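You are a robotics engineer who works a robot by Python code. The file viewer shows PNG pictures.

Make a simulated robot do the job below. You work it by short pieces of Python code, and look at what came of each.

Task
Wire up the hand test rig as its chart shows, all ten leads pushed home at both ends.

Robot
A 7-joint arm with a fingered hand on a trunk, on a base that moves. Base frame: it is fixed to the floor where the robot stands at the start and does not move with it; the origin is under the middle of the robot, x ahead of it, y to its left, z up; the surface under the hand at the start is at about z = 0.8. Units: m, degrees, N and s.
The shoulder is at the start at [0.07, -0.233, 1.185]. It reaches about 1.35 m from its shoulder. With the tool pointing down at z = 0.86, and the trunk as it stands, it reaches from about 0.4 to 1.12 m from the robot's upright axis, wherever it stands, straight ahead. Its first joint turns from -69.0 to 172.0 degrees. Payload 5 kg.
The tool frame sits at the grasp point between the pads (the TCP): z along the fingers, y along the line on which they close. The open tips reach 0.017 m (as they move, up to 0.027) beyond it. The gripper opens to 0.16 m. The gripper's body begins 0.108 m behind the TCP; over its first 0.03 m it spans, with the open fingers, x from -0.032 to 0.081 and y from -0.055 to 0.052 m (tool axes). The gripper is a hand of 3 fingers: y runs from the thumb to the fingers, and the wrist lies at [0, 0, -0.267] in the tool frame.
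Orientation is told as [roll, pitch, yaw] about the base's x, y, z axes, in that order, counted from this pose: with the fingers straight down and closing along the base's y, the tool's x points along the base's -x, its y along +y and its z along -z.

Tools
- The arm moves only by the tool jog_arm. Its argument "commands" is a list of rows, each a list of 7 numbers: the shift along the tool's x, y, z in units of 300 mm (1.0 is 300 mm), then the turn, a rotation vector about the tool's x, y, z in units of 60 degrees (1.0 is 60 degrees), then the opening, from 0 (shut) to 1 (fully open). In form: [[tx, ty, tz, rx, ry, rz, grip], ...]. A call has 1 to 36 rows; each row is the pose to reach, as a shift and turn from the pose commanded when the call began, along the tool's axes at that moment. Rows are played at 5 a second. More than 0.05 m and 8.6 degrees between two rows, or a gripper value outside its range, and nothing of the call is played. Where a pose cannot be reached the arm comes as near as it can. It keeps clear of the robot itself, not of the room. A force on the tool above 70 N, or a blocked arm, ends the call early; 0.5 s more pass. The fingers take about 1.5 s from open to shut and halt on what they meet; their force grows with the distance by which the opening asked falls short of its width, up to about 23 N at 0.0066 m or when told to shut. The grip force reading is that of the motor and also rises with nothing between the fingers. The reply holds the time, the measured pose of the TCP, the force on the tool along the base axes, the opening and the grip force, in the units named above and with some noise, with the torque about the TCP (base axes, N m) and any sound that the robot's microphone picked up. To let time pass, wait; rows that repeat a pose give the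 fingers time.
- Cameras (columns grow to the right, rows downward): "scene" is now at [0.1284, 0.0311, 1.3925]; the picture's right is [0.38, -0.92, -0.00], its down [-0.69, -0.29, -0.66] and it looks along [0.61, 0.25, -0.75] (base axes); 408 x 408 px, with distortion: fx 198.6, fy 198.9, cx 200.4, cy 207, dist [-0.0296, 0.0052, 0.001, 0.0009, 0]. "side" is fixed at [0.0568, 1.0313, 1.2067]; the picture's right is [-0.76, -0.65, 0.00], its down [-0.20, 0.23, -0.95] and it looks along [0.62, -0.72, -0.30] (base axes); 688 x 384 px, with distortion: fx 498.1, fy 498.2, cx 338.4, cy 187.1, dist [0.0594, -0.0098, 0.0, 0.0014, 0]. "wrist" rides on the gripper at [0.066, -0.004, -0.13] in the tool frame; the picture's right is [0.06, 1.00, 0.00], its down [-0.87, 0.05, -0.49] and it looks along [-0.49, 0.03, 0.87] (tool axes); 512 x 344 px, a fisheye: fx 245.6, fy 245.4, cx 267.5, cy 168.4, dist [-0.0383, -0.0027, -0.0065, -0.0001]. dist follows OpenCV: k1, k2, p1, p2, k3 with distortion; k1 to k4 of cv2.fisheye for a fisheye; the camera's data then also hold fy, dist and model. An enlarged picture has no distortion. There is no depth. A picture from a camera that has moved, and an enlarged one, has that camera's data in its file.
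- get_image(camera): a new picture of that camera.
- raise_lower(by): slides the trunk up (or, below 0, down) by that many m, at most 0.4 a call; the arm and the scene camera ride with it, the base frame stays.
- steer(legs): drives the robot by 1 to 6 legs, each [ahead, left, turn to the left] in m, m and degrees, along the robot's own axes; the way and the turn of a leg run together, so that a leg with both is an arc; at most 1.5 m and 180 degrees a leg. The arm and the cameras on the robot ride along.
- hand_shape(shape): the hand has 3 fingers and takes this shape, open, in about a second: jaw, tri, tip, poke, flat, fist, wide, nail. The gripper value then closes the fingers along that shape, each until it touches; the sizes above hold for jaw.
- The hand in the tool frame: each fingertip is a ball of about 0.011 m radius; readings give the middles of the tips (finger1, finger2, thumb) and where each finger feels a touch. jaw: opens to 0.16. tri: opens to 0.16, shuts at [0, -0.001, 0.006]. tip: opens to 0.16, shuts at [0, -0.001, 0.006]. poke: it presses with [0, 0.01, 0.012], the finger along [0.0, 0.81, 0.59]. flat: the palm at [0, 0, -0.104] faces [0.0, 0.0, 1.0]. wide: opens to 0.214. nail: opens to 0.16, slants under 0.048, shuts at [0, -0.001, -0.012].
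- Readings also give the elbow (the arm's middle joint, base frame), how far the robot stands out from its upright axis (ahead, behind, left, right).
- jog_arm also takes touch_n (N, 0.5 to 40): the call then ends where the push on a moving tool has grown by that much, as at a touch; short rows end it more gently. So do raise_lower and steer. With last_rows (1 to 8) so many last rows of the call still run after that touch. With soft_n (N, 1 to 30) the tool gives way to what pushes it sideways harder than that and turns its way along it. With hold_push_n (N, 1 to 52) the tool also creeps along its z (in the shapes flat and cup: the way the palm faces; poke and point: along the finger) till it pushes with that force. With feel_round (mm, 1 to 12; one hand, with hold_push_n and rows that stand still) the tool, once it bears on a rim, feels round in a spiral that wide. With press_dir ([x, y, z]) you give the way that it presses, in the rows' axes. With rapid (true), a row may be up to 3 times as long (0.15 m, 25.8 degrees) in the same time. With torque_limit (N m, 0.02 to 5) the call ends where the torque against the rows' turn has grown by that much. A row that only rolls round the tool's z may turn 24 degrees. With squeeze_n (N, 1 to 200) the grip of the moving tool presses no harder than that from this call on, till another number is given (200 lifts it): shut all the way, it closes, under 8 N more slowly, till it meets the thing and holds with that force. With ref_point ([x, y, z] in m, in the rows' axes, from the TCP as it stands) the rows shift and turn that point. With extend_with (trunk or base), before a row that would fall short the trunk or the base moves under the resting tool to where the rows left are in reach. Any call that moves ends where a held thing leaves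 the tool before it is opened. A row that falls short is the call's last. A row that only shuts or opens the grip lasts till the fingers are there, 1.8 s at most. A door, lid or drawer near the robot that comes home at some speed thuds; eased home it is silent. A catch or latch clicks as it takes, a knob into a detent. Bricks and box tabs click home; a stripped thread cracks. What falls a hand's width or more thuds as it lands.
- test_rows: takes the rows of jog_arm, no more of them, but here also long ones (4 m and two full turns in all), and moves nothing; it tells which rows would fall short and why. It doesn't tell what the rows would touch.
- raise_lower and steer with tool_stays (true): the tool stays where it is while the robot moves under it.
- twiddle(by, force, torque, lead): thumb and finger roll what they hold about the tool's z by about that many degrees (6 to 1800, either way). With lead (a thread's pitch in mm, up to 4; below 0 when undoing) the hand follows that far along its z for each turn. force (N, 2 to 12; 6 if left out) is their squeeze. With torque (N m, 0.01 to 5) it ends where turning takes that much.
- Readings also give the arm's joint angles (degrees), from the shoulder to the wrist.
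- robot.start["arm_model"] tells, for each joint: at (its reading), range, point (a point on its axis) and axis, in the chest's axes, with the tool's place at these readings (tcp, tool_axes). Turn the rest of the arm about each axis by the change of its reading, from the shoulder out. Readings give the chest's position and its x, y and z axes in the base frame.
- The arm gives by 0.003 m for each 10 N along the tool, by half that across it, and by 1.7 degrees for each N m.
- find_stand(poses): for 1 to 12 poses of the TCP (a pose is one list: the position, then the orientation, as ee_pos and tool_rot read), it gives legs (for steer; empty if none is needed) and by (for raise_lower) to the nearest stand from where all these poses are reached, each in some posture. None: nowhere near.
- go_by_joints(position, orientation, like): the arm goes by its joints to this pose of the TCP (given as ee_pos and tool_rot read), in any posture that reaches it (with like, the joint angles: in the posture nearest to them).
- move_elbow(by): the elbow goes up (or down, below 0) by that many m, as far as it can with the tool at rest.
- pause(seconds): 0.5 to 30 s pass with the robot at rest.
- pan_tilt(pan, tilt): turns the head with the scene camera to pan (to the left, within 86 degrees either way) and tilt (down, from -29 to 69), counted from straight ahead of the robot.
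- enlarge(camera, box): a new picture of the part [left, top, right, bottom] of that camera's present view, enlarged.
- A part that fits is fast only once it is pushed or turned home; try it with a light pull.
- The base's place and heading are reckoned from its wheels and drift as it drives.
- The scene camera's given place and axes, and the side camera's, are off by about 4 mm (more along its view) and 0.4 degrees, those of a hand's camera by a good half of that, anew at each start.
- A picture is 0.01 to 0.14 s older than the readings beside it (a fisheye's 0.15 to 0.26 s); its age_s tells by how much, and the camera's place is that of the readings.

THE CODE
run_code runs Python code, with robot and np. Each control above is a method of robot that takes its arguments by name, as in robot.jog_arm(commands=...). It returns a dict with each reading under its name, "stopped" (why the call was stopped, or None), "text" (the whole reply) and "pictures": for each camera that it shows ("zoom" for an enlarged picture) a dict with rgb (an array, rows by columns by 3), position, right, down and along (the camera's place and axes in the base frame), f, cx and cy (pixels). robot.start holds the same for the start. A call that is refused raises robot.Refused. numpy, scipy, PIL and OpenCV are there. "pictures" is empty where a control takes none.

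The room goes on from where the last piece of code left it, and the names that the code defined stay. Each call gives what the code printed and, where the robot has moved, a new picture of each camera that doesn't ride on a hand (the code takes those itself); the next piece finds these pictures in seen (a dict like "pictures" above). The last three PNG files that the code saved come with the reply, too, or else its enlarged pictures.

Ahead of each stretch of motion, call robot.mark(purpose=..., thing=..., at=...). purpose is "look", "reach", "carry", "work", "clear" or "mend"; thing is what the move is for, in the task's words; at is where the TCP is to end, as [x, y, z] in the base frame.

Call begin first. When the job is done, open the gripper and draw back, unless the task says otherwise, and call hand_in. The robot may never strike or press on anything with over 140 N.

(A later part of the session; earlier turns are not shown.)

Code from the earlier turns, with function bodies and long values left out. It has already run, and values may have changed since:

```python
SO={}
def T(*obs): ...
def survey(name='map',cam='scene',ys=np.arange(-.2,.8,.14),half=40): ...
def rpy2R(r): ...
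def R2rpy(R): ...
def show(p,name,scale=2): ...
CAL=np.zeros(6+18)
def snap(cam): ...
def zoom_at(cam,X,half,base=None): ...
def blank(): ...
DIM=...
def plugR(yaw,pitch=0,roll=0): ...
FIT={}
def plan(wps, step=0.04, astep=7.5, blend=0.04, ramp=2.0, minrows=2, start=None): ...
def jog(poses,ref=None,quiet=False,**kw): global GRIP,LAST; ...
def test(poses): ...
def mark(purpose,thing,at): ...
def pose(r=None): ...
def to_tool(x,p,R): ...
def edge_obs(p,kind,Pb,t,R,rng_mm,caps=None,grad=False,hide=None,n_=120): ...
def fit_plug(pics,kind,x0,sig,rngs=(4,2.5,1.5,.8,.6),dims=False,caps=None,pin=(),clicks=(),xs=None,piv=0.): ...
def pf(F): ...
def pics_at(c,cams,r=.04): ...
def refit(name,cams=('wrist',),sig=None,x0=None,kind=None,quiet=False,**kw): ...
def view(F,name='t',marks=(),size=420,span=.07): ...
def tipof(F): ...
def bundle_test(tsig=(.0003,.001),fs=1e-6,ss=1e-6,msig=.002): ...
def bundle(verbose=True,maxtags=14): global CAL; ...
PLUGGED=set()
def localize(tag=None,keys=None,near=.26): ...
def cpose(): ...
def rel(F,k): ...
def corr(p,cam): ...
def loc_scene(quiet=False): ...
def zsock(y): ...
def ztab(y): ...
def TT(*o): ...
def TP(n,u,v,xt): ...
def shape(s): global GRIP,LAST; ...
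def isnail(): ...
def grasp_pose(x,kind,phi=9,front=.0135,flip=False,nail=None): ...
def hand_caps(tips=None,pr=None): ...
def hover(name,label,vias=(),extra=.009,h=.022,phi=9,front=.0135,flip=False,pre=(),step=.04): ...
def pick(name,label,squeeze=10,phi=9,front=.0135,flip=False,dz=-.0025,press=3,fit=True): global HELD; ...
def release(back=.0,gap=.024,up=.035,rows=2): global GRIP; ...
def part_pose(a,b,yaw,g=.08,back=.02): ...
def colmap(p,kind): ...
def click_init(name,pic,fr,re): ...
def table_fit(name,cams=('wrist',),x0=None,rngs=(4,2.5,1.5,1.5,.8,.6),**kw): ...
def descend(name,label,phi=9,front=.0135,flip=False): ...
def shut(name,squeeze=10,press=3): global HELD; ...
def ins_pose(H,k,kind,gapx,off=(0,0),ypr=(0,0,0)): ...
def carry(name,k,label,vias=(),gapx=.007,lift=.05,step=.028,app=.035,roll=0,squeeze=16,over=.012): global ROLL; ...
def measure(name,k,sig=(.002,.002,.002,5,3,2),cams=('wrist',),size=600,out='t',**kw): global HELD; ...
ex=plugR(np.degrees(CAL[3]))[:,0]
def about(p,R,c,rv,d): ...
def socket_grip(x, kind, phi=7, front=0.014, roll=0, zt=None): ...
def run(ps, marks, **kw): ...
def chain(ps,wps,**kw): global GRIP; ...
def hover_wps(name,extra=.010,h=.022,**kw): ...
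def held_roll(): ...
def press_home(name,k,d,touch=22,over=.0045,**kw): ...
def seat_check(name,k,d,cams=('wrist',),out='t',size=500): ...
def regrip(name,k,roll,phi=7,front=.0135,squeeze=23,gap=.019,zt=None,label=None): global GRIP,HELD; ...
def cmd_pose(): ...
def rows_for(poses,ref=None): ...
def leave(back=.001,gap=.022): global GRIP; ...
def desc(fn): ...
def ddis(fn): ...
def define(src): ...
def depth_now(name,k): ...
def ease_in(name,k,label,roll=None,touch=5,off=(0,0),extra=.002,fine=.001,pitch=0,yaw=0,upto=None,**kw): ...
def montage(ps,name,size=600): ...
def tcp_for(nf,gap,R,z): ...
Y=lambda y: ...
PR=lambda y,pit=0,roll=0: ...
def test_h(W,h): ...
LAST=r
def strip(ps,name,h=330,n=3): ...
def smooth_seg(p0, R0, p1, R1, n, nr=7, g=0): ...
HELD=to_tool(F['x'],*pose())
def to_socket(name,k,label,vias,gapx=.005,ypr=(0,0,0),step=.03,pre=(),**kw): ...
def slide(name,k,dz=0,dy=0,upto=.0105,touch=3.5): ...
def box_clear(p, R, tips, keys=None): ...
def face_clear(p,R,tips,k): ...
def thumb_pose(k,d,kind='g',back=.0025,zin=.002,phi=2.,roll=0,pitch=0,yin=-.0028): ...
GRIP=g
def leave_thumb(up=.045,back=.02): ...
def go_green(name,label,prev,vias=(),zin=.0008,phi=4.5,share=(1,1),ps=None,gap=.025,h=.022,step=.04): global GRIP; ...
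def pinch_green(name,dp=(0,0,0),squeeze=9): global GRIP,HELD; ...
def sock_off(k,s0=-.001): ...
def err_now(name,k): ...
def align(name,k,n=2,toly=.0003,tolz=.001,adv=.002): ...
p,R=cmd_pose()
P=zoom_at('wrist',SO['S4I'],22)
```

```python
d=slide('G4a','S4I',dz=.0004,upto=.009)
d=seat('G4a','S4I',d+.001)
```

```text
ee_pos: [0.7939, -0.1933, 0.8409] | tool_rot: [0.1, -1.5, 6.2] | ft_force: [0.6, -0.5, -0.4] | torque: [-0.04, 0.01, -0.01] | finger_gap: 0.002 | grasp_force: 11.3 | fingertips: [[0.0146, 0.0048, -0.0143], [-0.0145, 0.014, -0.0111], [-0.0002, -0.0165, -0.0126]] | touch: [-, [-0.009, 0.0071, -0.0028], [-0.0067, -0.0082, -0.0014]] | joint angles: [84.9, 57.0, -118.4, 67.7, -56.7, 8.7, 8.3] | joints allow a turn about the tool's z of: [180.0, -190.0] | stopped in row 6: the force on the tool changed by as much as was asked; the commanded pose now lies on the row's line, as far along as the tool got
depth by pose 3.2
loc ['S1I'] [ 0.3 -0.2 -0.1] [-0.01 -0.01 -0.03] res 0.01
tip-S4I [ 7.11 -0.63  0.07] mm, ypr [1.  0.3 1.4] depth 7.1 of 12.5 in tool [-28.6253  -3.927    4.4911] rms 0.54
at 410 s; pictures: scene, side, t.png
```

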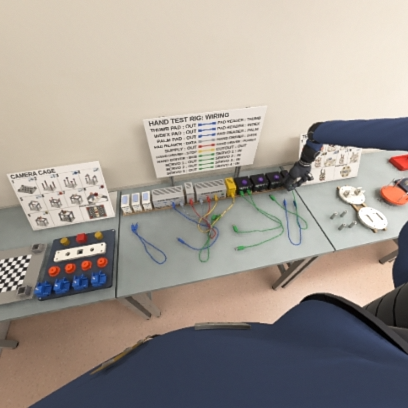

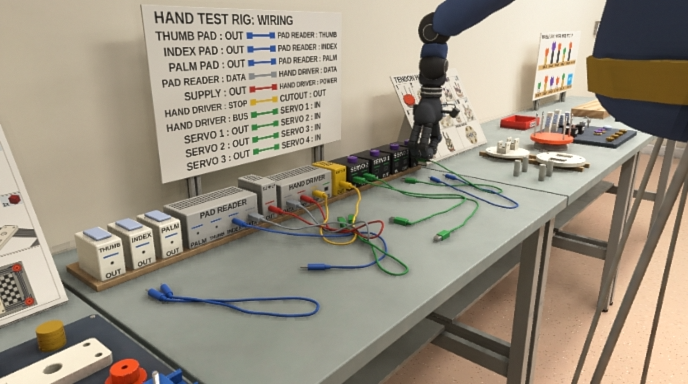

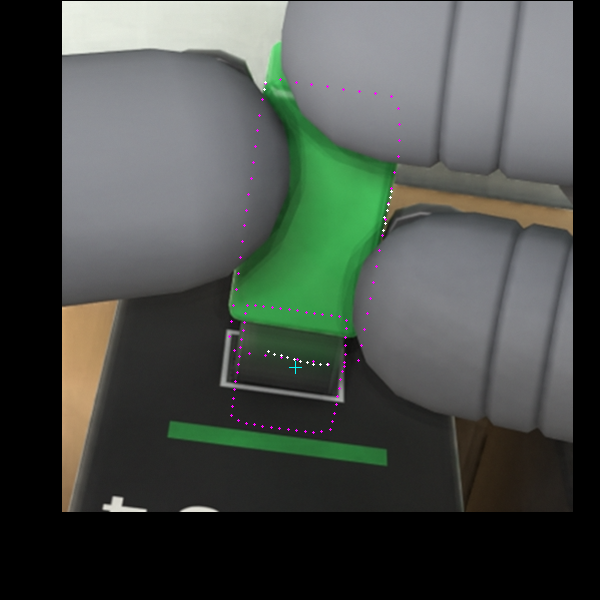

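```python
def to_detent(name,k,dist,squeeze=20,touch=7):
    p,R=cmd_pose(); n=max(3,int(np.ceil(dist/.002)))
    ps=[(p+ex*dist*(i+1)/n,R,0) for i in range(n)]; ps.append(ps[-1])
    return jog(ps,touch_n=touch,squeeze_n=squeeze)
r=to_detent('G4a','S4I',.006)
print(depth_now('G4a','S4I'))
P=zoom_at('wrist',SO['S4I']-ex*.015,45); show(P,'w',1)
```

```text
ee_pos: [0.7973, -0.1946, 0.8432] | tool_rot: [0.2, -1.4, 6.1] | ft_force: [-4.9, 0.9, -0.2] | torque: [0.0, 0.0, 0.05] | finger_gap: 0.0 | grasp_force: 20.5 | fingertips: [[0.0149, 0.0012, -0.0169], [-0.0147, 0.0151, -0.0111], [-0.0001, -0.015, -0.0112]] | touch: [-, [-0.0097, 0.0085, -0.0012], [-0.007, -0.0066, -0.0006]] | joint angles: [84.7, 56.4, -118.3, 66.5, -56.9, 9.3, 7.9] | joints allow a turn about the tool's z of: [180.0, -190.0]
0.00933242612332308
at 411 s; pictures: scene, side, w.png
```

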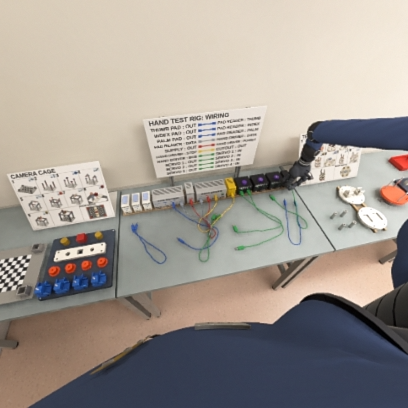

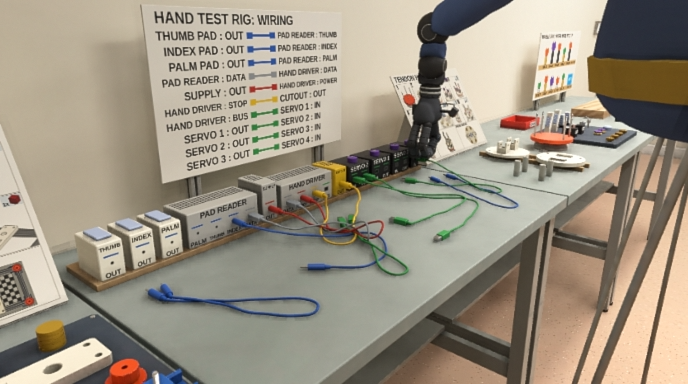

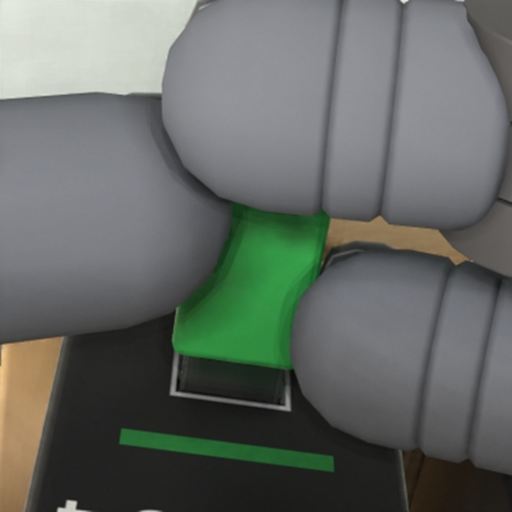

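```python
SO0={k:v.copy() for k,v in SO.items()}
def fix_socket(k):
    SO[k]=SO0[k].copy(); localize(near=.3); o=sock_off(k); SO[k]=SO0[k]+plugR(np.degrees(CAL[3]))@o; print('off',o*1e3)
def seat2(name,k,d0,out='t'):
    # body only, no new localisation
    pl=DIM['g']['pl']; x0=np.r_[SO[k]+ex*(d0-pl),np.degrees(CAL[3]),0,0]
    F=refit(name,('wrist',),x0=x0,sig=(.003,.0005,.0004,2,2,1.5),rngs=(2,1.5,1,.8,.6),quiet=True)
    d=(F['x'][:3]-SO[k])@ex+pl; print('depth %.1f'%(d*1e3),'in tool',to_tool(F['x'],*pose())[0]*1e3,'ypr',F['x'][3:],'rms',round(F['rms'],2),F['n']); view(F,out,size=600,marks=[SO[k]]); return d
def to_thumb(name,k,d,label,roll=0,zin=.0014,back=.003):
    global GRIP
    pg,Rg=thumb_pose(k,d,back=back,zin=zin,phi=0.,yin=-.0072,roll=roll); p,R=pose(); g=.012/.16
    print(box_clear(pg,Rg,nail_tips(.012)),box_clear(pg+ex*.007,Rg,nail_tips(.012)))
    m=np.r_[pg[0],p[1],max(p[2],pg[2])]
    ps=[(p-ex*.001,R,g*.6),(p-ex*.002,R,g),((p+m)/2,R,g),(m,Rg,g),(pg,Rg,g),(pg,Rg,g)]
    r=jog(ps); GRIP=g; return r
fix_socket('S4I')
d=seat2('G4a','S4I',.007)
```

```text
loc ['S1I'] [-1.   0.2 -0.4] [-0.02  0.06  0.07] res 0.03
frame S4I n 26 dy,dz -0.38 0.55 mm, scale 0.0091, rms 0.006
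off [-0.9913 -0.5007  1.8565]
depth 6.7 in tool [-22.6551  -2.8293   2.7823] ypr [1.1611 0.2769 0.4184] rms 0.11 [(0, 0, 8)]
at 411 s; pictures: t.png
```

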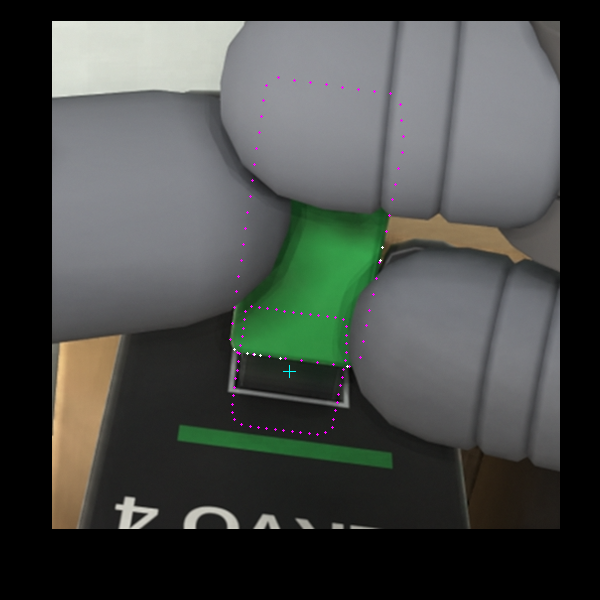

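```python
r=to_thumb('G4a','S4I',d,'green lead 3, first plug')
fix_socket('S4I'); d=seat2('G4a','S4I',d)
```

```text
{} {}
  ee_pos: [0.7807, -0.1861, 0.8423] | tool_rot: [0.1, -0.1, 0.1] | ft_force: [-0.1, 0.6, 0.2] | torque: [0.0, 0.02, 0.0] | finger_gap: 0.0123 | grasp_force: 0.1 | fingertips: [[0.0147, 0.0159, -0.0121], [-0.0146, 0.0171, -0.0114], [0.0002, -0.0187, -0.0132]] | joint angles: [84.1, 57.4, -116.7, 68.8, -58.8, 7.6, 14.5] | joints allow a turn about the tool's z of: [170.0, -200.0]
loc ['S1I'] [ 0.8 -0.5 -0.1] [-0.03 -0.03 -0.07] res 0.02
frame S4I n 28 dy,dz -0.55 -0.82 mm, scale 0.0068, rms 0.016
off [-0.8776 -0.5183  0.1994]
depth 6.5 in tool [-38.6936  -8.0792   2.0593] ypr [-0.3402 -0.7669  0.1617] rms 0.21 [(0, 0, 55)]
at 412 s; pictures: scene, side, t.png
```

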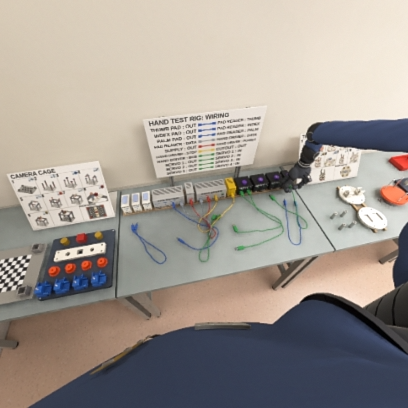

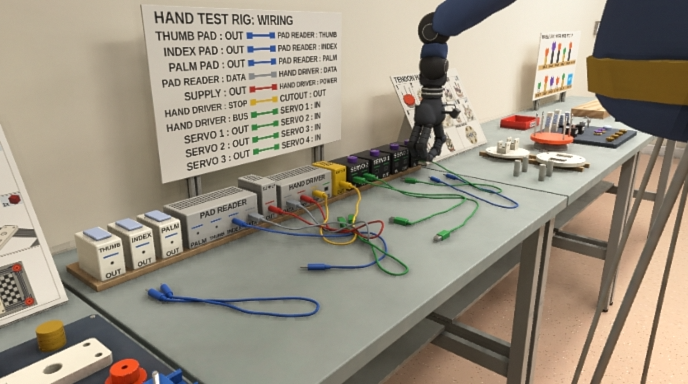

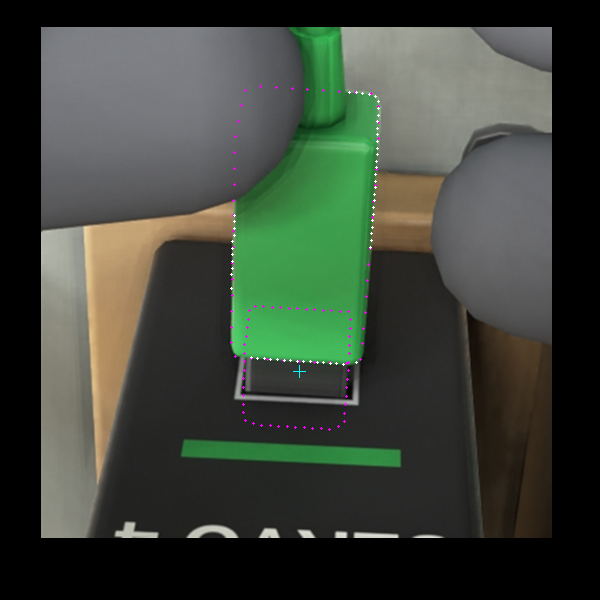

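```python
def thumb_push(name,k,d,dz=None,dy=None,extra=.0068,touch=19):
    p,R=pose(); x=FIT[name]['x']; rear=x[:3]-plugR(*x[3:])[:,0]*DIM['g']['L']; h=R.T@(rear-p); th=np.array(LAST['fingertips'][2])
    gap=-h[0]-.0065; ov=(th[2]+.0113)-(h[2]-.00605); side=h[1]-(th[1]+.008)
    if dz is None: dz=np.clip(ov-.0033,-.0015,.0015)
    if dy is None: dy=np.clip(side-.003,-.001,.001)
    tot=gap+DIM['g']['pl']-d+extra; print('gap %.1f overlap %.1f side %.1f -> dz %.1f dy %.1f tot %.1f'%tuple(np.array([gap,ov,side,dz,dy,tot])*1e3))
    n=int(np.ceil(tot/.0022)); ps=[(p+ex*tot*(i+1)/n+[0,dy,dz],R,GRIP) for i in range(n)]; ps.append(ps[-1])
    r=jog(ps,touch_n=touch); ok='snap' in r['text']
    if ok: PLUGGED.add(k)
    localize(near=.3); P=zoom_at('wrist',SO[k]-ex*.015,45); show(P,'w',1); return ok
ok=thumb_push('G4a','S4I',d); print(ok)
```

```text
gap 2.8 overlap 2.5 side 2.8 -> dz -0.8 dy -0.2 tot 15.6
  ee_pos: [0.791, -0.19, 0.8392] | tool_rot: [0.0, 0.2, -0.1] | ft_force: [-12.8, -1.4, -0.2] | torque: [0.02, -0.02, -0.15] | finger_gap: 0.0125 | grasp_force: 0.1 | fingertips: [[0.0147, 0.0159, -0.0121], [-0.0146, 0.0171, -0.0114], [0.0002, -0.0187, -0.0132]] | touch: [-, -, [-0.0068, -0.0101, -0.0019]] | joint angles: [83.6, 55.9, -116.6, 66.1, -59.2, 8.6, 13.9] | joints allow a turn about the tool's z of: [170.0, -200.0] | heard: snap
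loc ['S1I'] [-1.  -0.2 -1.1] [-0.07  0.07  0.05] res 0.04
True
at 414 s; pictures: scene, side, w.png
```

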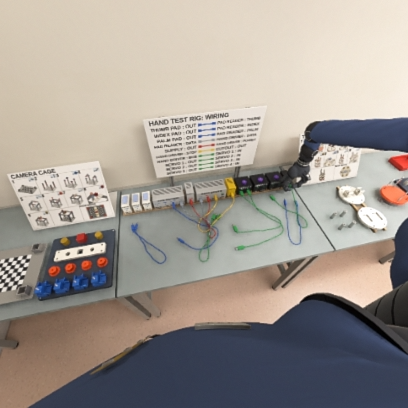

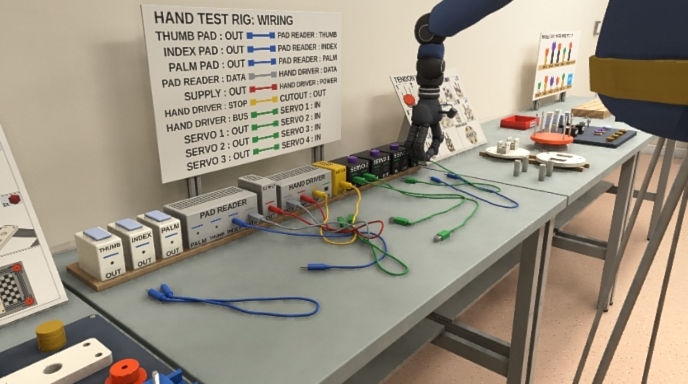

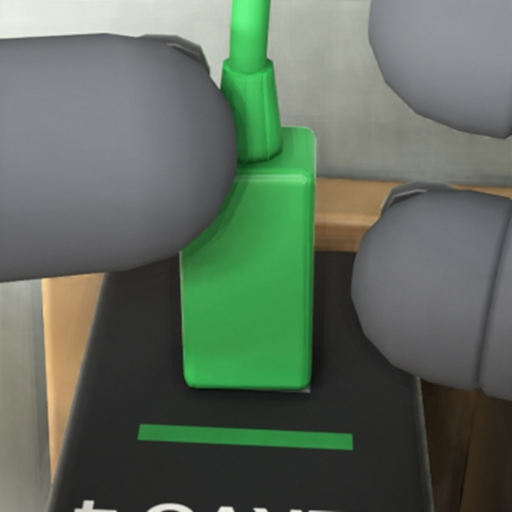

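```python
loc_scene()
survey(ys=np.arange(-.15,.8,.14),half=32)
w=snap('wrist'); show(w,'w',2)
b=zoom_at('side',[.62,-.1,.80],70); show(b,'s',2)
```

```text
scene loc 6 [-0.1 -0.   0.2] [-0.02 -0.01 -0.01] res 0.16
at 414 s; pictures: map.png, w.png, s.png
```

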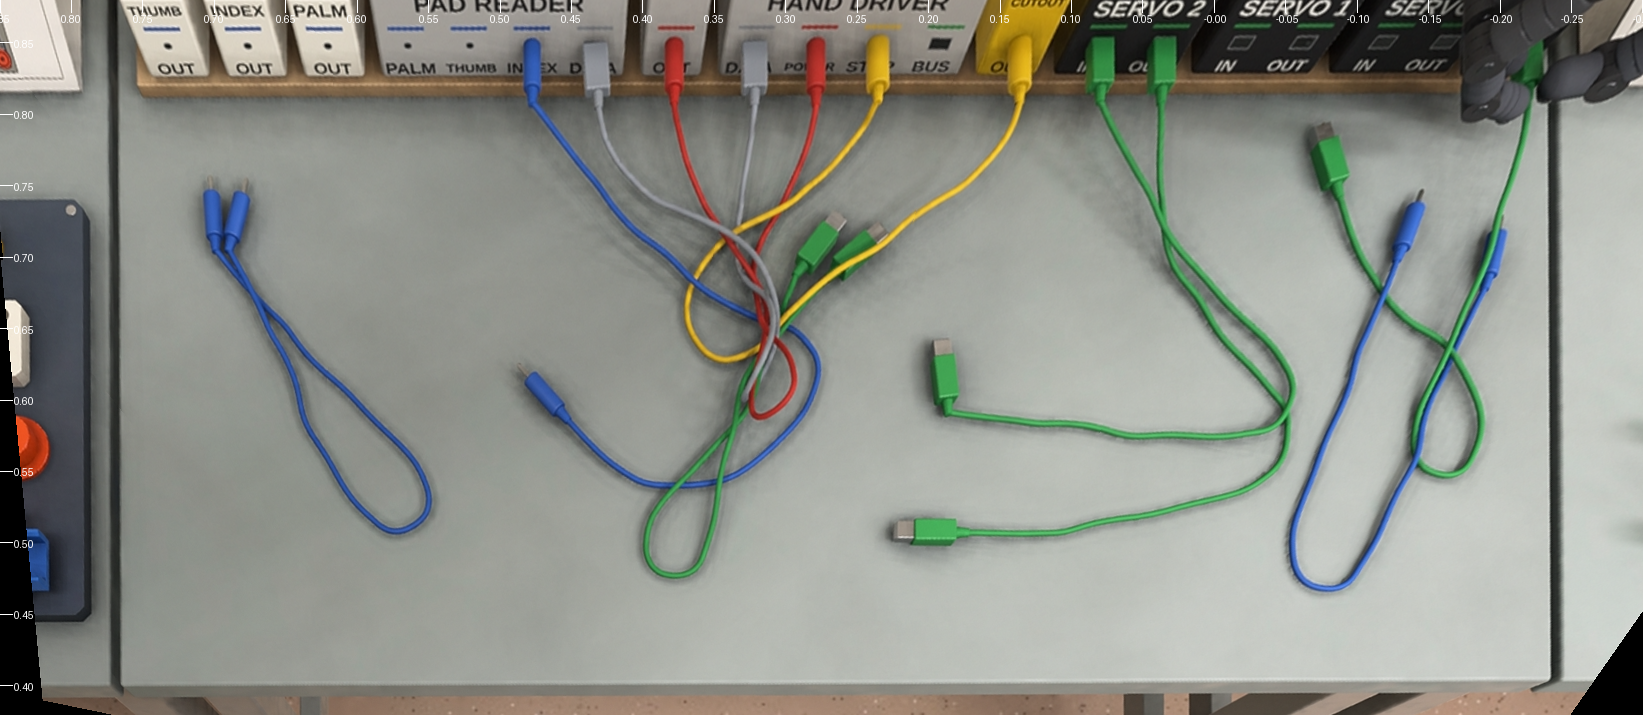

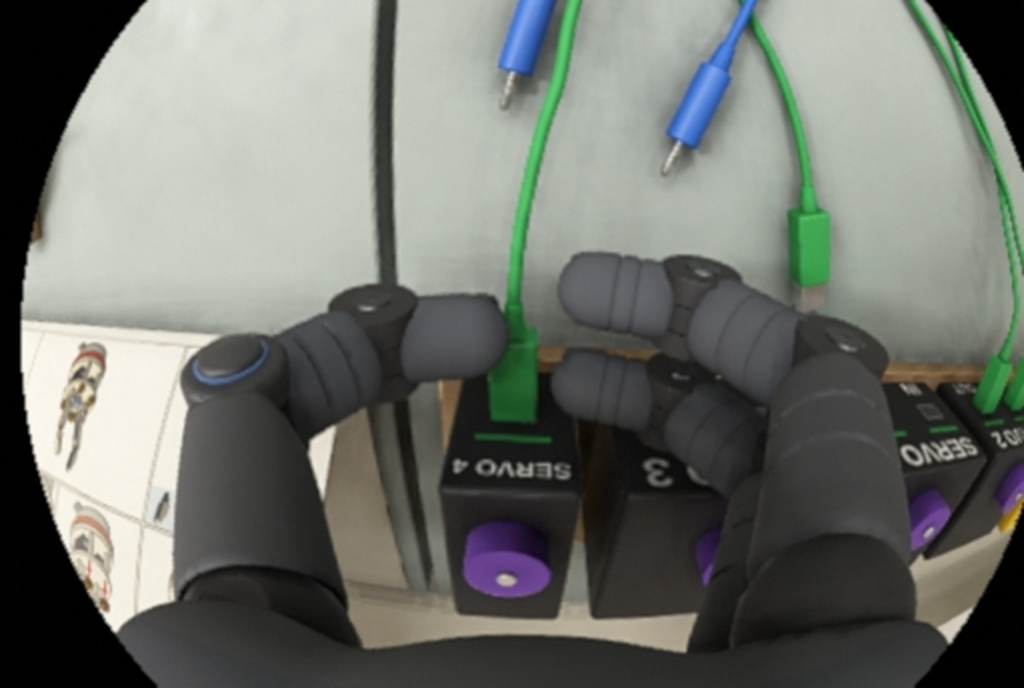

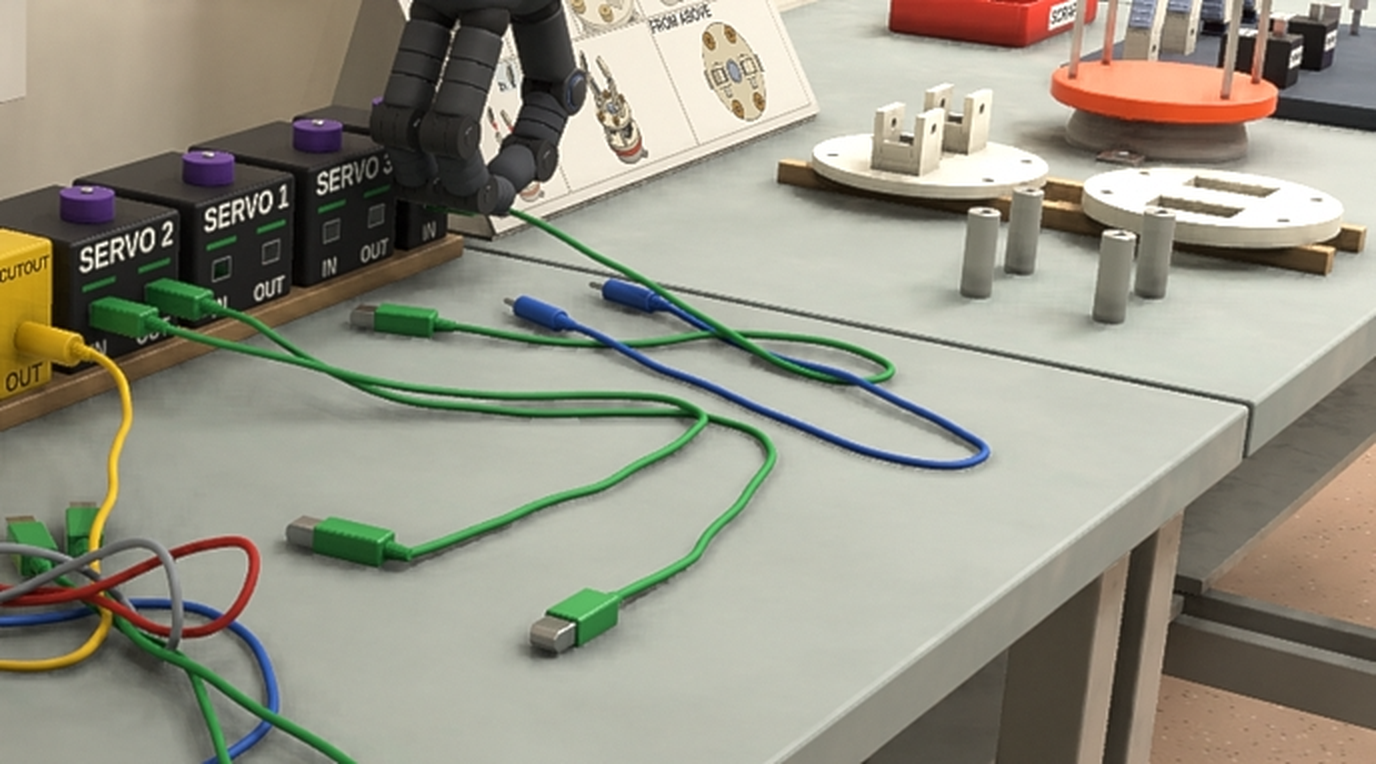

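```python
localize(near=.3)
FIT['B3a']={'x':np.array([.737,-.141,.8041,-20,0,0.])}; FIT['B3b']={'x':np.array([.717,-.197,.8041,-15,0,0.])}
color_init('B3a','wrist',near=np.array([.722,-.136,.804]),r=.028); F=table_fit('B3a',cams=('wrist','side')); view(F,'t',size=450)
F=table_fit('B3b',cams=('wrist','side'),x0=FIT['B3b']['x']); view(F,'t2',size=450)
W,pg=hover_wps('B3a'); print([(np.round(w[0],4),np.round(R2rpy(w[1]),1),w[2]) for w in W],pg)
pg,Rg=grasp_pose(FIT['B3a']['x'],'b')[:2]
for n in ('B3b','G4b'):
    x=FIT[n]['x']; print(n,'front',Rg.T@(x[:3]-pg)*1e3,'rear',Rg.T@(x[:3]-plugR(*x[3:])[:,0]*.03-pg)*1e3)
```

```text
loc ['S1I'] [-1.  -0.2 -1.1] [-0.07  0.07  0.05] res 0.04
B3a x [ 0.7382 -0.1445  0.8036] ypr [-19.9   0.    0. ] sd [0.06 0.05 0.08 0.15 0.1  0.2 ] n [(0, 0, 99), (1, 0, 90)] rms 0.52 dims [30.8 12.  12. ] pl 13.4
B3b x [ 0.7195 -0.202   0.8041] ypr [-12.9   0.   -0. ] sd [0.05 0.04 0.08 0.14 0.1  0.2 ] n [(0, 0, 89), (1, 0, 112)] rms 0.36 dims [30.8 12.1 12.1] pl 13.4
[(array([ 0.7135, -0.1362,  0.8402]), array([  0. ,   0. , -10.9]), np.float64(0.11417126793692253)), (array([ 0.7135, -0.1362,  0.8202]), array([  0. ,   0. , -10.9]), np.float64(0.11417126793692253))] [ 0.7135 -0.1362  0.7982]
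B3b front [-18.3819 -63.3808  -5.9234] rear [ 11.6014 -62.3785  -5.9179]
G4b front [-58.4764  69.2442  -5.9944] rear [-31.8079  55.5043  -6.0208]
at 414 s; pictures: t.png, t2.png
```

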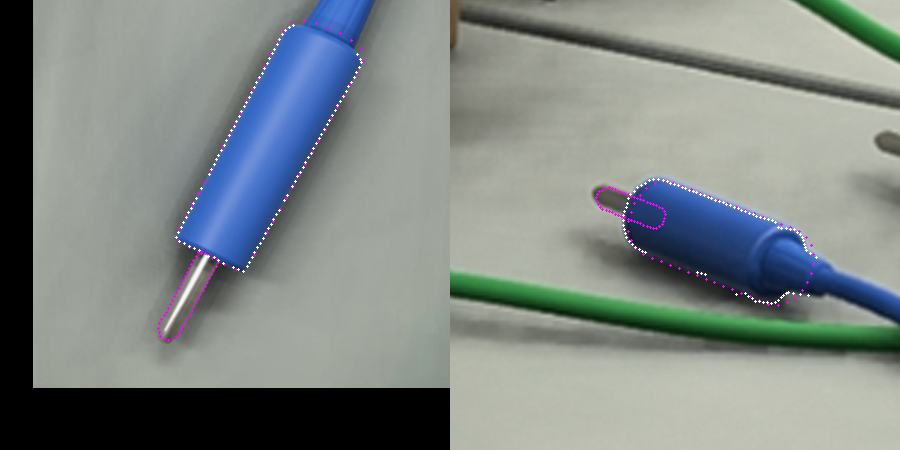

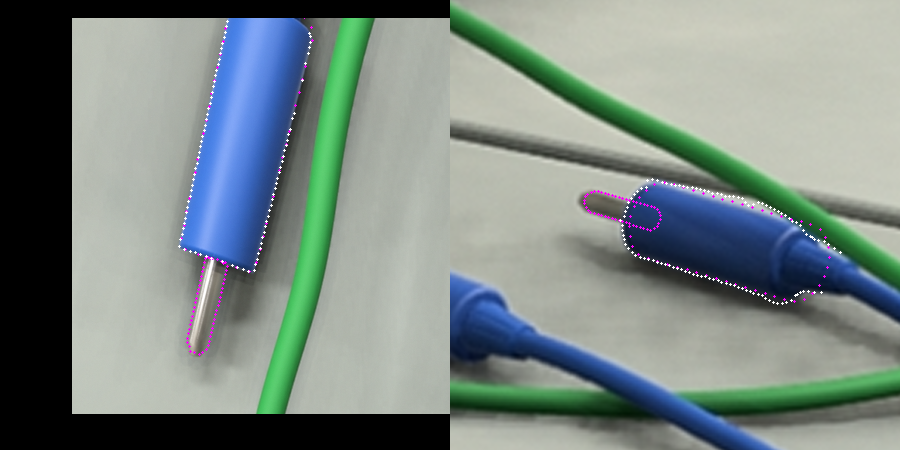

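```python
ps,p1,R1=leave_thumb(up=.03,back=.025)
W,pg=hover_wps('B3a'); n0=len(ps)
ps=chain(ps,[(p1,R1,W[0][2]),(W[0][0]+[.01,-.005,.012],W[0][1],W[0][2])]+W,blend=.02); ps+=[ps[-1]]
r=run(ps,{0:('clear','green lead 3, first plug',p1),n0:('reach','blue lead 2, first plug',pg)}); GRIP=W[-1][2]
x0=descend('B3a','blue lead 2, first plug')
```

```text
at [0.7136, -0.1345, 0.8189] [0.2, -0.5, -10.8] [0.3, 1.0, 0.2] [81.5, 62.5, -114.7, 82.6, -57.0, -0.4, 32.0] [[0.0146, 0.0193, -0.0116], [-0.0146, 0.0203, -0.0116], [-0.0005, -0.0216, -0.0132]]
down [0.3 0.8 2.6] [-0.7, -0.6, 1.2] None True
at 419 s; pictures: scene, side
```

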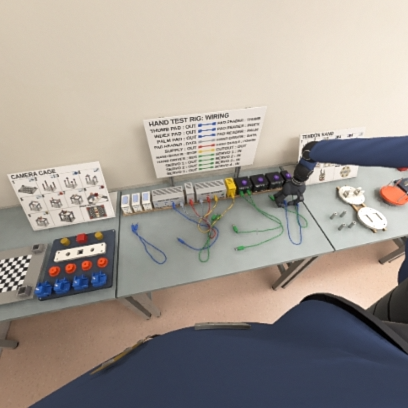

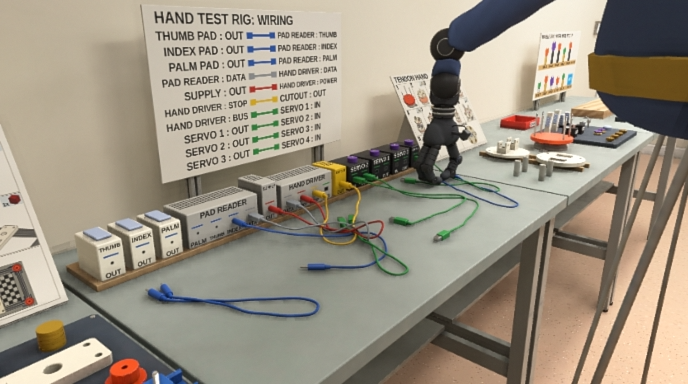

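```python
print(x0, LAST['fingertips'], LAST.get('touch'), LAST['ee_pos'])
localize(near=.35); F=table_fit('B3a',cams=('wrist',),x0=FIT['B3a']['x']); print(to_tool(F['x'],*pose())[0]*1e3); view(F,'t',size=500)
w=snap('wrist'); show(w,'w',2)
```

```text
[  0.7382  -0.1445   0.8066 -19.9468   0.       0.    ] [[0.0146, 0.0193, -0.0116], [-0.0146, 0.0203, -0.0116], [-0.0005, -0.0216, -0.0132]] None [0.7142, -0.135, 0.8016]
loc ['S3I', 'S3O'] [ 0.3 -0.5 -0.9] [-0.01  0.04 -0.04] res 0.08
B3a x [ 0.7396 -0.1457  0.804 ] ypr [-20.  -0.  -0.] sd [0.14 0.05 0.18 0.16 0.1  0.2 ] n [(0, 0, 52)] rms 0.27 dims [30.8 12.  12. ] pl 13.4
[-26.9029  -4.6194  -4.0896]
at 419 s; pictures: t.png, w.png
```

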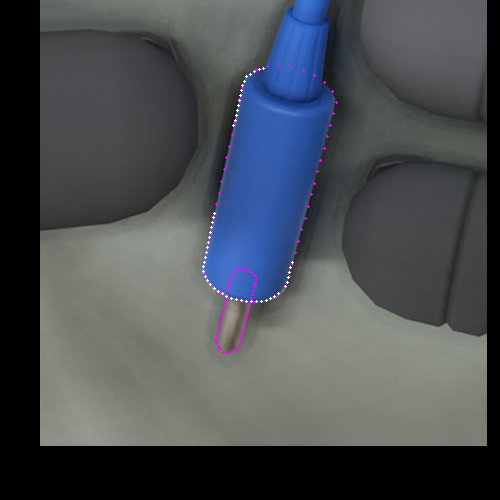

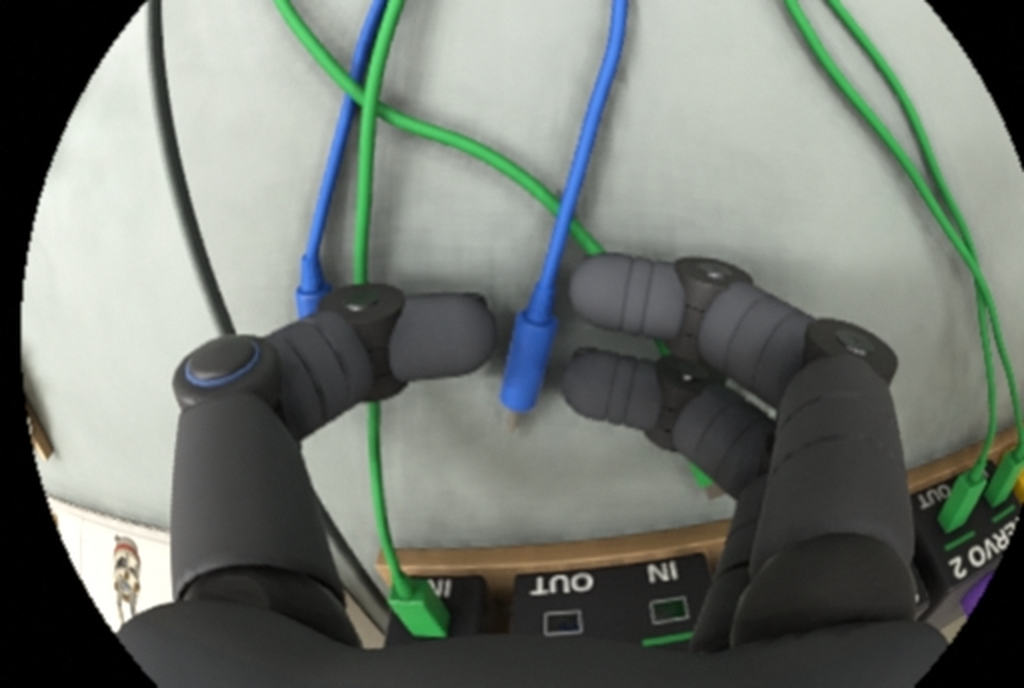

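```python
F=shut2('B3a',want=.028,squeeze=12)
```

```text
{'ee_pos': [0.7131, -0.1345, 0.8018], 'ft_force': [0.1, 1.9, 4.0], 'finger_gap': 0.0018, 'grasp_force': 4.3, 'fingertips': [[0.0155, 0.0106, -0.0113], [-0.015, 0.0103, -0.0112], [0.0008, -0.0151, -0.0123]], 'touch': [[0.0109, 0.0031, -0.006], [-0.0142, 0.0031, -0.0074], [-0.0026, -0.0064, -0.0079]], 'stopped': None}
loc ['S3O'] [-0.5  0.2 -1.3] [0.01 0.08 0.01] res 0.03
B3a x [ 0.74   -0.1469  0.8031] ypr [-17.9  -0.8  -0. ] sd [0.57 0.15 0.72 0.3  0.6  0.1 ] n [(0, 0, 32), (0, 1, 33)] rms 0.19 dims [30.8 12.  12. ] pl 13.4
in tool [-27.7646  -6.142   -2.5379] yaw 6.6
at 420 s; pictures: scene, side, t.png
```

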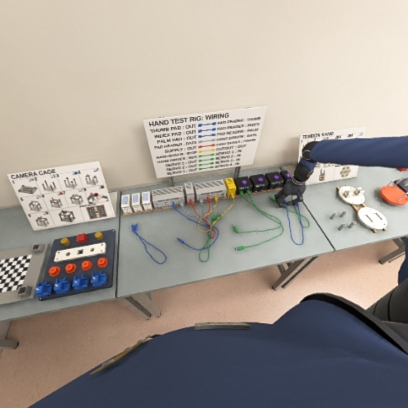

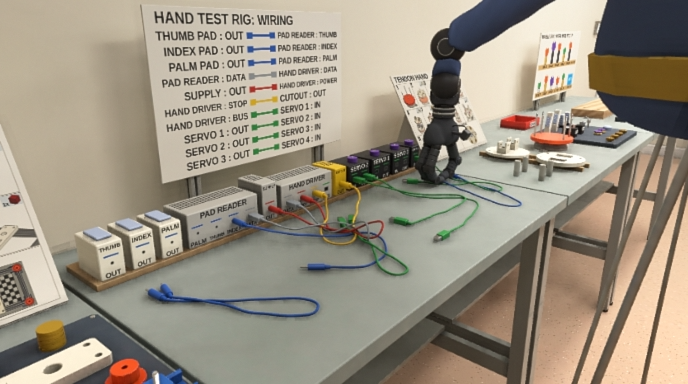

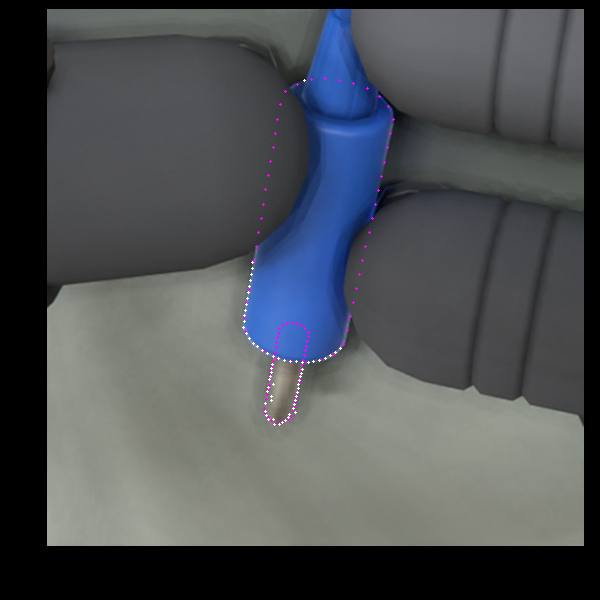

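```python
p,R=pose(); top=np.array([.50,-.10,1.38])
mark('carry','blue lead 2, first plug',top)
r=jog([(p+[0,0,z],R,0) for z in (.003,.008,.016,.03)],squeeze_n=13)
if r['grasp_force']>9:
    p,R=pose()
    ps=plan([(p+[-.03,0,.08],R,0),(np.array([.52,-.11,1.15]),Y(0),0),(top-[0,0,.12],Y(0),0),(top,Y(0),0)],step=.035)
    print(test(ps)); 
P=zoom_at('wrist',pose()[0],50); show(P,'w',1)
```

```text
ee_pos: [0.7138, -0.1358, 0.8301] | tool_rot: [-0.2, -0.3, -11.3] | ft_force: [0.6, 1.3, -0.6] | torque: [-0.01, 0.01, 0.01] | finger_gap: 0.0011 | grasp_force: 12.9 | fingertips: [[0.0148, 0.0103, -0.0119], [-0.015, 0.0103, -0.0112], [0.0001, -0.0133, -0.0129]] | touch: [[0.0115, 0.0026, -0.0045], [-0.0125, 0.0035, -0.0054], [-0.0031, -0.0065, -0.0061]] | joint angles: [81.8, 63.2, -113.5, 83.3, -58.8, -1.0, 32.4] | joints allow a turn about the tool's z of: [140.0, -210.0]
would fall short: row 12, 13, 14, 15, 16, 17, 18, 19, 20 (row 12: joint 3, 5 at its end (1 is at the shoulder); short by 0.032 m and 1.0 degrees; another posture of the arm reaches the last pose; with extend_with the robot looks for a place from which the rows are in reach)
fingertips at the last pose, as now bent (base frame): [[0.485, -0.088, 1.393], [0.515, -0.087, 1.392], [0.5, -0.112, 1.394]]
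at 422 s; pictures: scene, side, w.png
```

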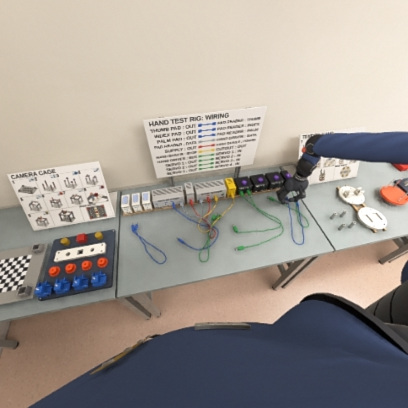

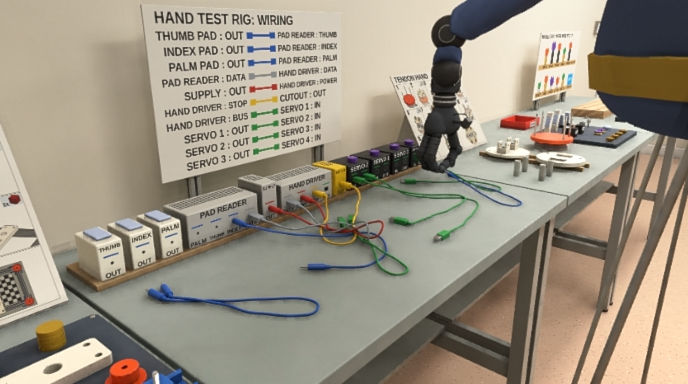

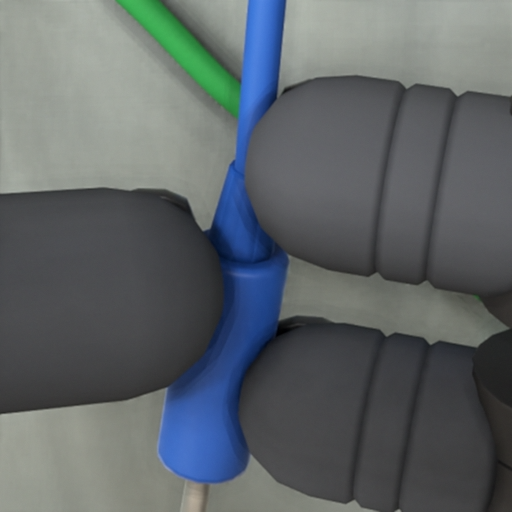

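```python
p,R=pose()
def tp_(W,step=.035):
    ps=plan([(np.array(q,float),R_,0) for q,R_ in W],step=step); t=robot.test_rows(commands=rows_for(ps[:36]))['text'].split('fingertips')[0]; return ps,t
for top,rot in (([.5,-.1,1.38],[-25,0,0]),([.5,-.1,1.38],[25,0,0]),([.5,-.1,1.38],[0,-25,0]),([.55,-.1,1.38],[-20,-15,0]),([.52,0,1.38],[0,0,0]),([.55,0.05,1.38],[0,0,0]),([.52,-.02,1.38],[-15,-10,0])):
    top=np.array(top); ps,t=tp_([(p+[-.03,0,.08],R),((p+top)/2+[-.03,0,0],rpy2R(np.array(rot)*.6)),(top,rpy2R(rot))]); print(top,rot,len(ps),t[:230])
blank()
```

```text
[ 0.5  -0.1   1.38] [-25, 0, 0] 19 would fall short: row 11, 12, 13, 14, 15, 16, 17, 18, 19 (row 11: joint 3, 5 at its end (1 is at the shoulder); short by 0.012 m and 1.0 degrees; another posture of the arm reaches the last pose; with extend_with the robot looks f
[ 0.5  -0.1   1.38] [25, 0, 0] 19 would fall short: row 12, 13, 14, 15, 16, 17, 18, 19 (row 12: joint 3, 5 at its end (1 is at the shoulder); short by 0.017 m and 1.0 degrees; another posture of the arm reaches the last pose; with extend_with the robot looks for a
[ 0.5  -0.1   1.38] [0, -25, 0] 19 every row is in reach

[ 0.55 -0.1   1.38] [-20, -15, 0] 19 would fall short: row 13, 14, 15, 16, 17, 18, 19 (row 13: joint 3, 5 at its end (1 is at the shoulder); short by 0.036 m and 1.0 degrees; another posture of the arm reaches the last pose; with extend_with the robot looks for a pla
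[0.52 0.   1.38] [0, 0, 0] 20 would fall short: row 15, 16, 17, 18, 19, 20 (row 15: joint 3, 5 at its end (1 is at the shoulder); short by 0.023 m and 0.0 degrees; another posture of the arm reaches the last pose; with extend_with the robot looks for a place f
[0.55 0.05 1.38] [0, 0, 0] 20 every row is in reach

[ 0.52 -0.02  1.38] [-15, -10, 0] 20 would fall short: row 14, 15, 16, 17, 18, 19, 20 (row 14: joint 3, 5 at its end (1 is at the shoulder); short by 0.024 m and 1.0 degrees; another posture of the arm reaches the last pose; with extend_with the robot looks for a pla
at 422 s; pictures: scene, side, z.png
```

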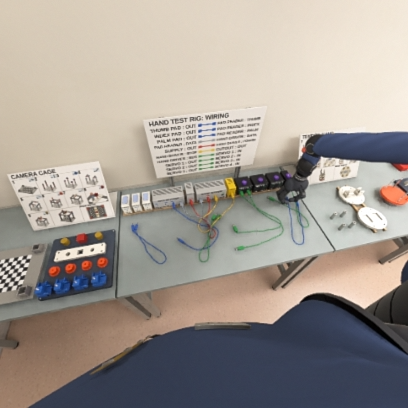

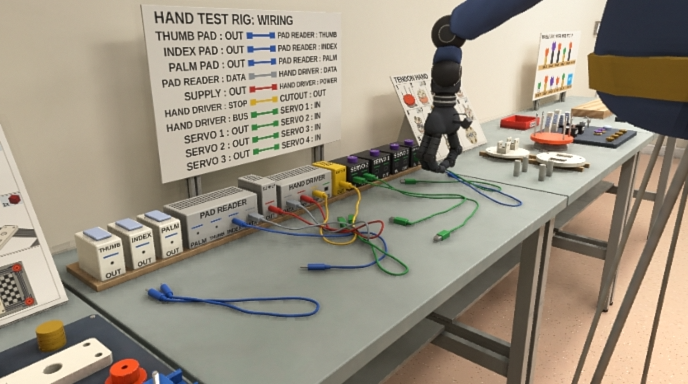

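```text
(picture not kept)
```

```python
top=np.array([.48,-.09,1.37]); rot=np.array([0,-27,0])
ps,t=tp_([(p+[-.04,0,.07],R),(np.array([.53,-.11,1.1]),rpy2R(rot*.7)),(top-[0,0,.14],rpy2R(rot)),(top,rpy2R(rot))],step=.033); print(len(ps),t)
if 'every' in t:
    mark('carry','blue lead 2, first plug',top); r=jog(ps)
    P=zbox('side',[360,120,560,260]); show(P,'s',2)
```

```text
21 every row is in reach

  ee_pos: [0.481, -0.0882, 1.3696] | tool_rot: [-0.3, -26.7, 0.3] | ft_force: [-0.1, -0.3, 0.0] | torque: [-0.01, 0.01, 0.0] | finger_gap: 0.001 | grasp_force: 13.3 | fingertips: [[0.0148, 0.0103, -0.0119], [-0.015, 0.0103, -0.0112], [0.0001, -0.0133, -0.0129]] | touch: [[0.0096, 0.0017, -0.0041], [-0.0122, 0.0031, -0.0051], [-0.003, -0.0061, -0.0059]] | joint angles: [65.8, 105.4, -35.0, 136.4, -85.0, 11.5, 37.3] | joints allow a turn about the tool's z of: [130.0, -210.0]
at 426 s; pictures: scene, side, s.png
```

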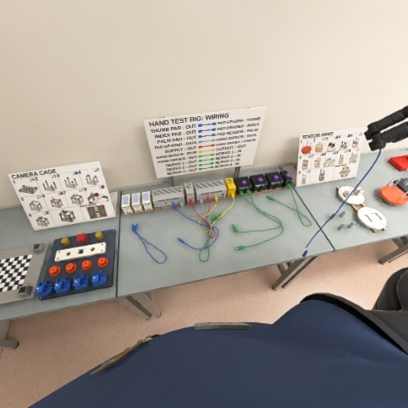

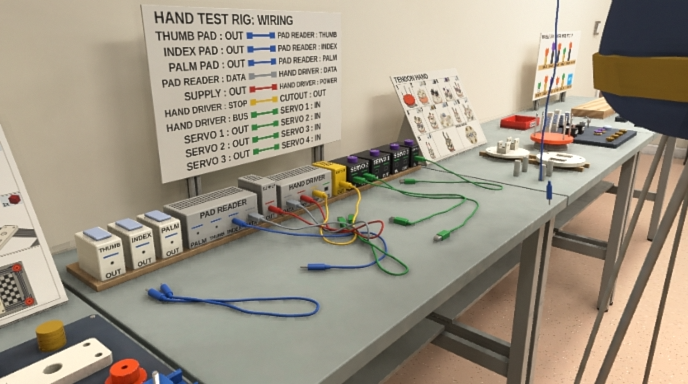

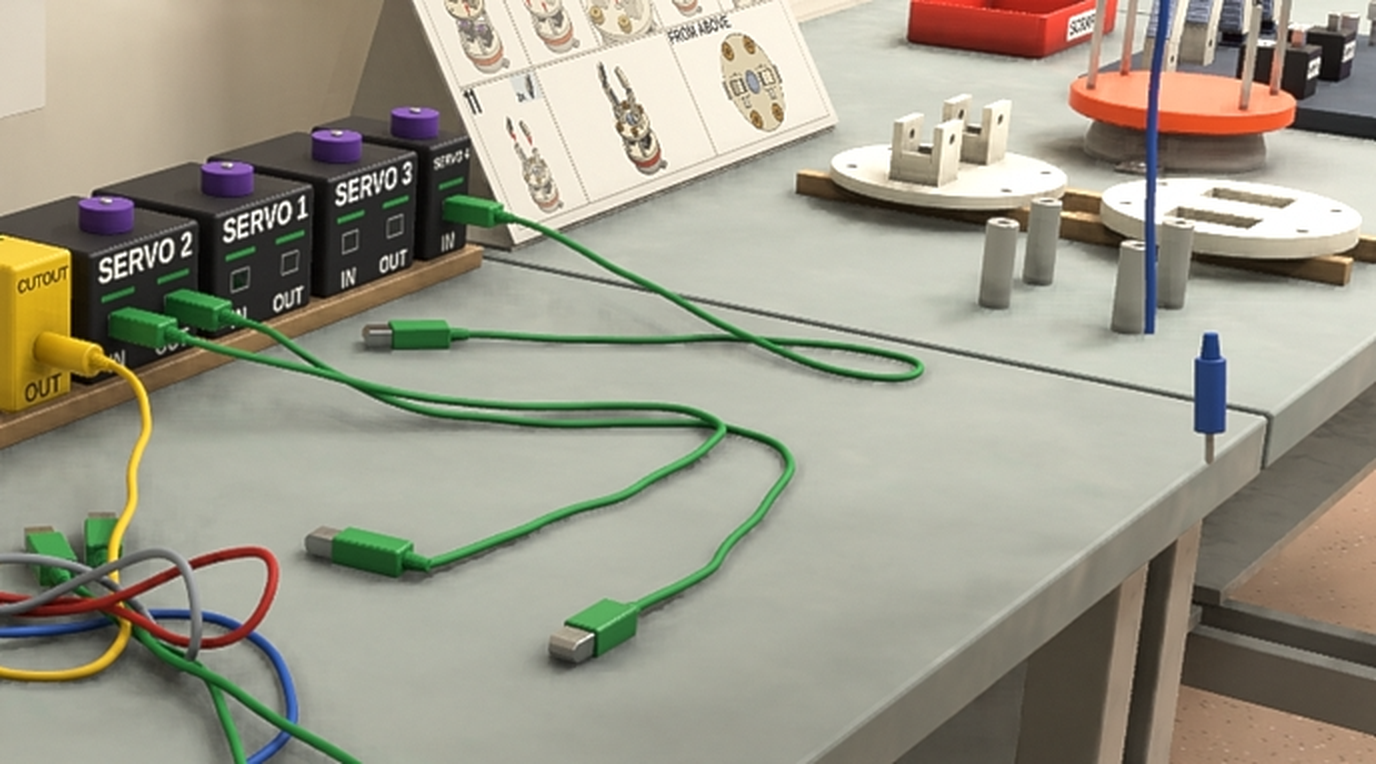

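```python
p,R=pose()
A=np.array([.535,.70,1.385])
ps=smooth_seg(p,R,A,rpy2R([0,-10,0]),25)
for i,q in enumerate(ps): s=np.sin(np.pi*min(1,(i+1)/25)); ps[i]=(q[0]+[.05*s,0,.05*s],q[1],0)
ps+=[(np.array(q),rpy2R([0,-10,0]),0) for q in [(.535,.70,1.362),(.535,.698,1.343),(.533,.688,1.332),(.53,.668,1.324),(.526,.642,1.315),(.52,.612,1.303),(.513,.587,1.285),(.508,.565,1.262),(.505,.55,1.24)]]
print(len(ps),max(np.linalg.norm(ps[i+1][0]-ps[i][0]) for i in range(len(ps)-1))); print(robot.test_rows(commands=rows_for(ps))['text'][:600]); blank()
```

```text
34 0.04247300212312342
would fall short: row 16, 17, 18, 19, 20, 21, 22, 23, 24, 25, 26, 27, 28, 29, 30, 31, 32, 33, 34 (row 16: joint 2, 5 at its end (1 is at the shoulder); short by 0.038 m and 1.0 degrees; another posture of the arm reaches the last pose; with extend_with the robot looks for a place from which the rows are in reach)
fingertips at the last pose, as now bent (base frame): [[0.488, 0.562, 1.25], [0.518, 0.563, 1.255], [0.502, 0.538, 1.254]]
at 430 s; pictures: scene, side, z.png
```

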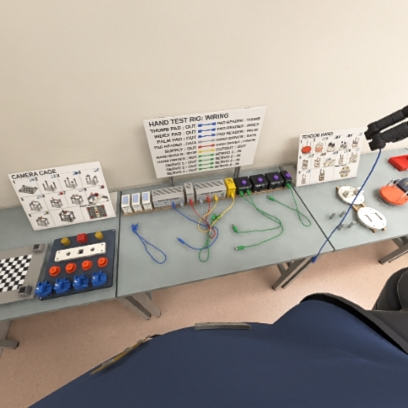

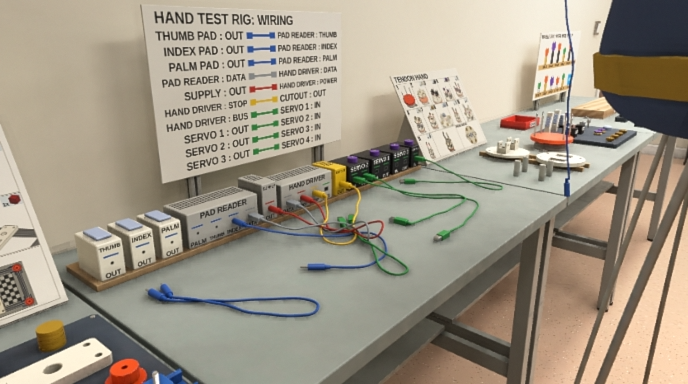

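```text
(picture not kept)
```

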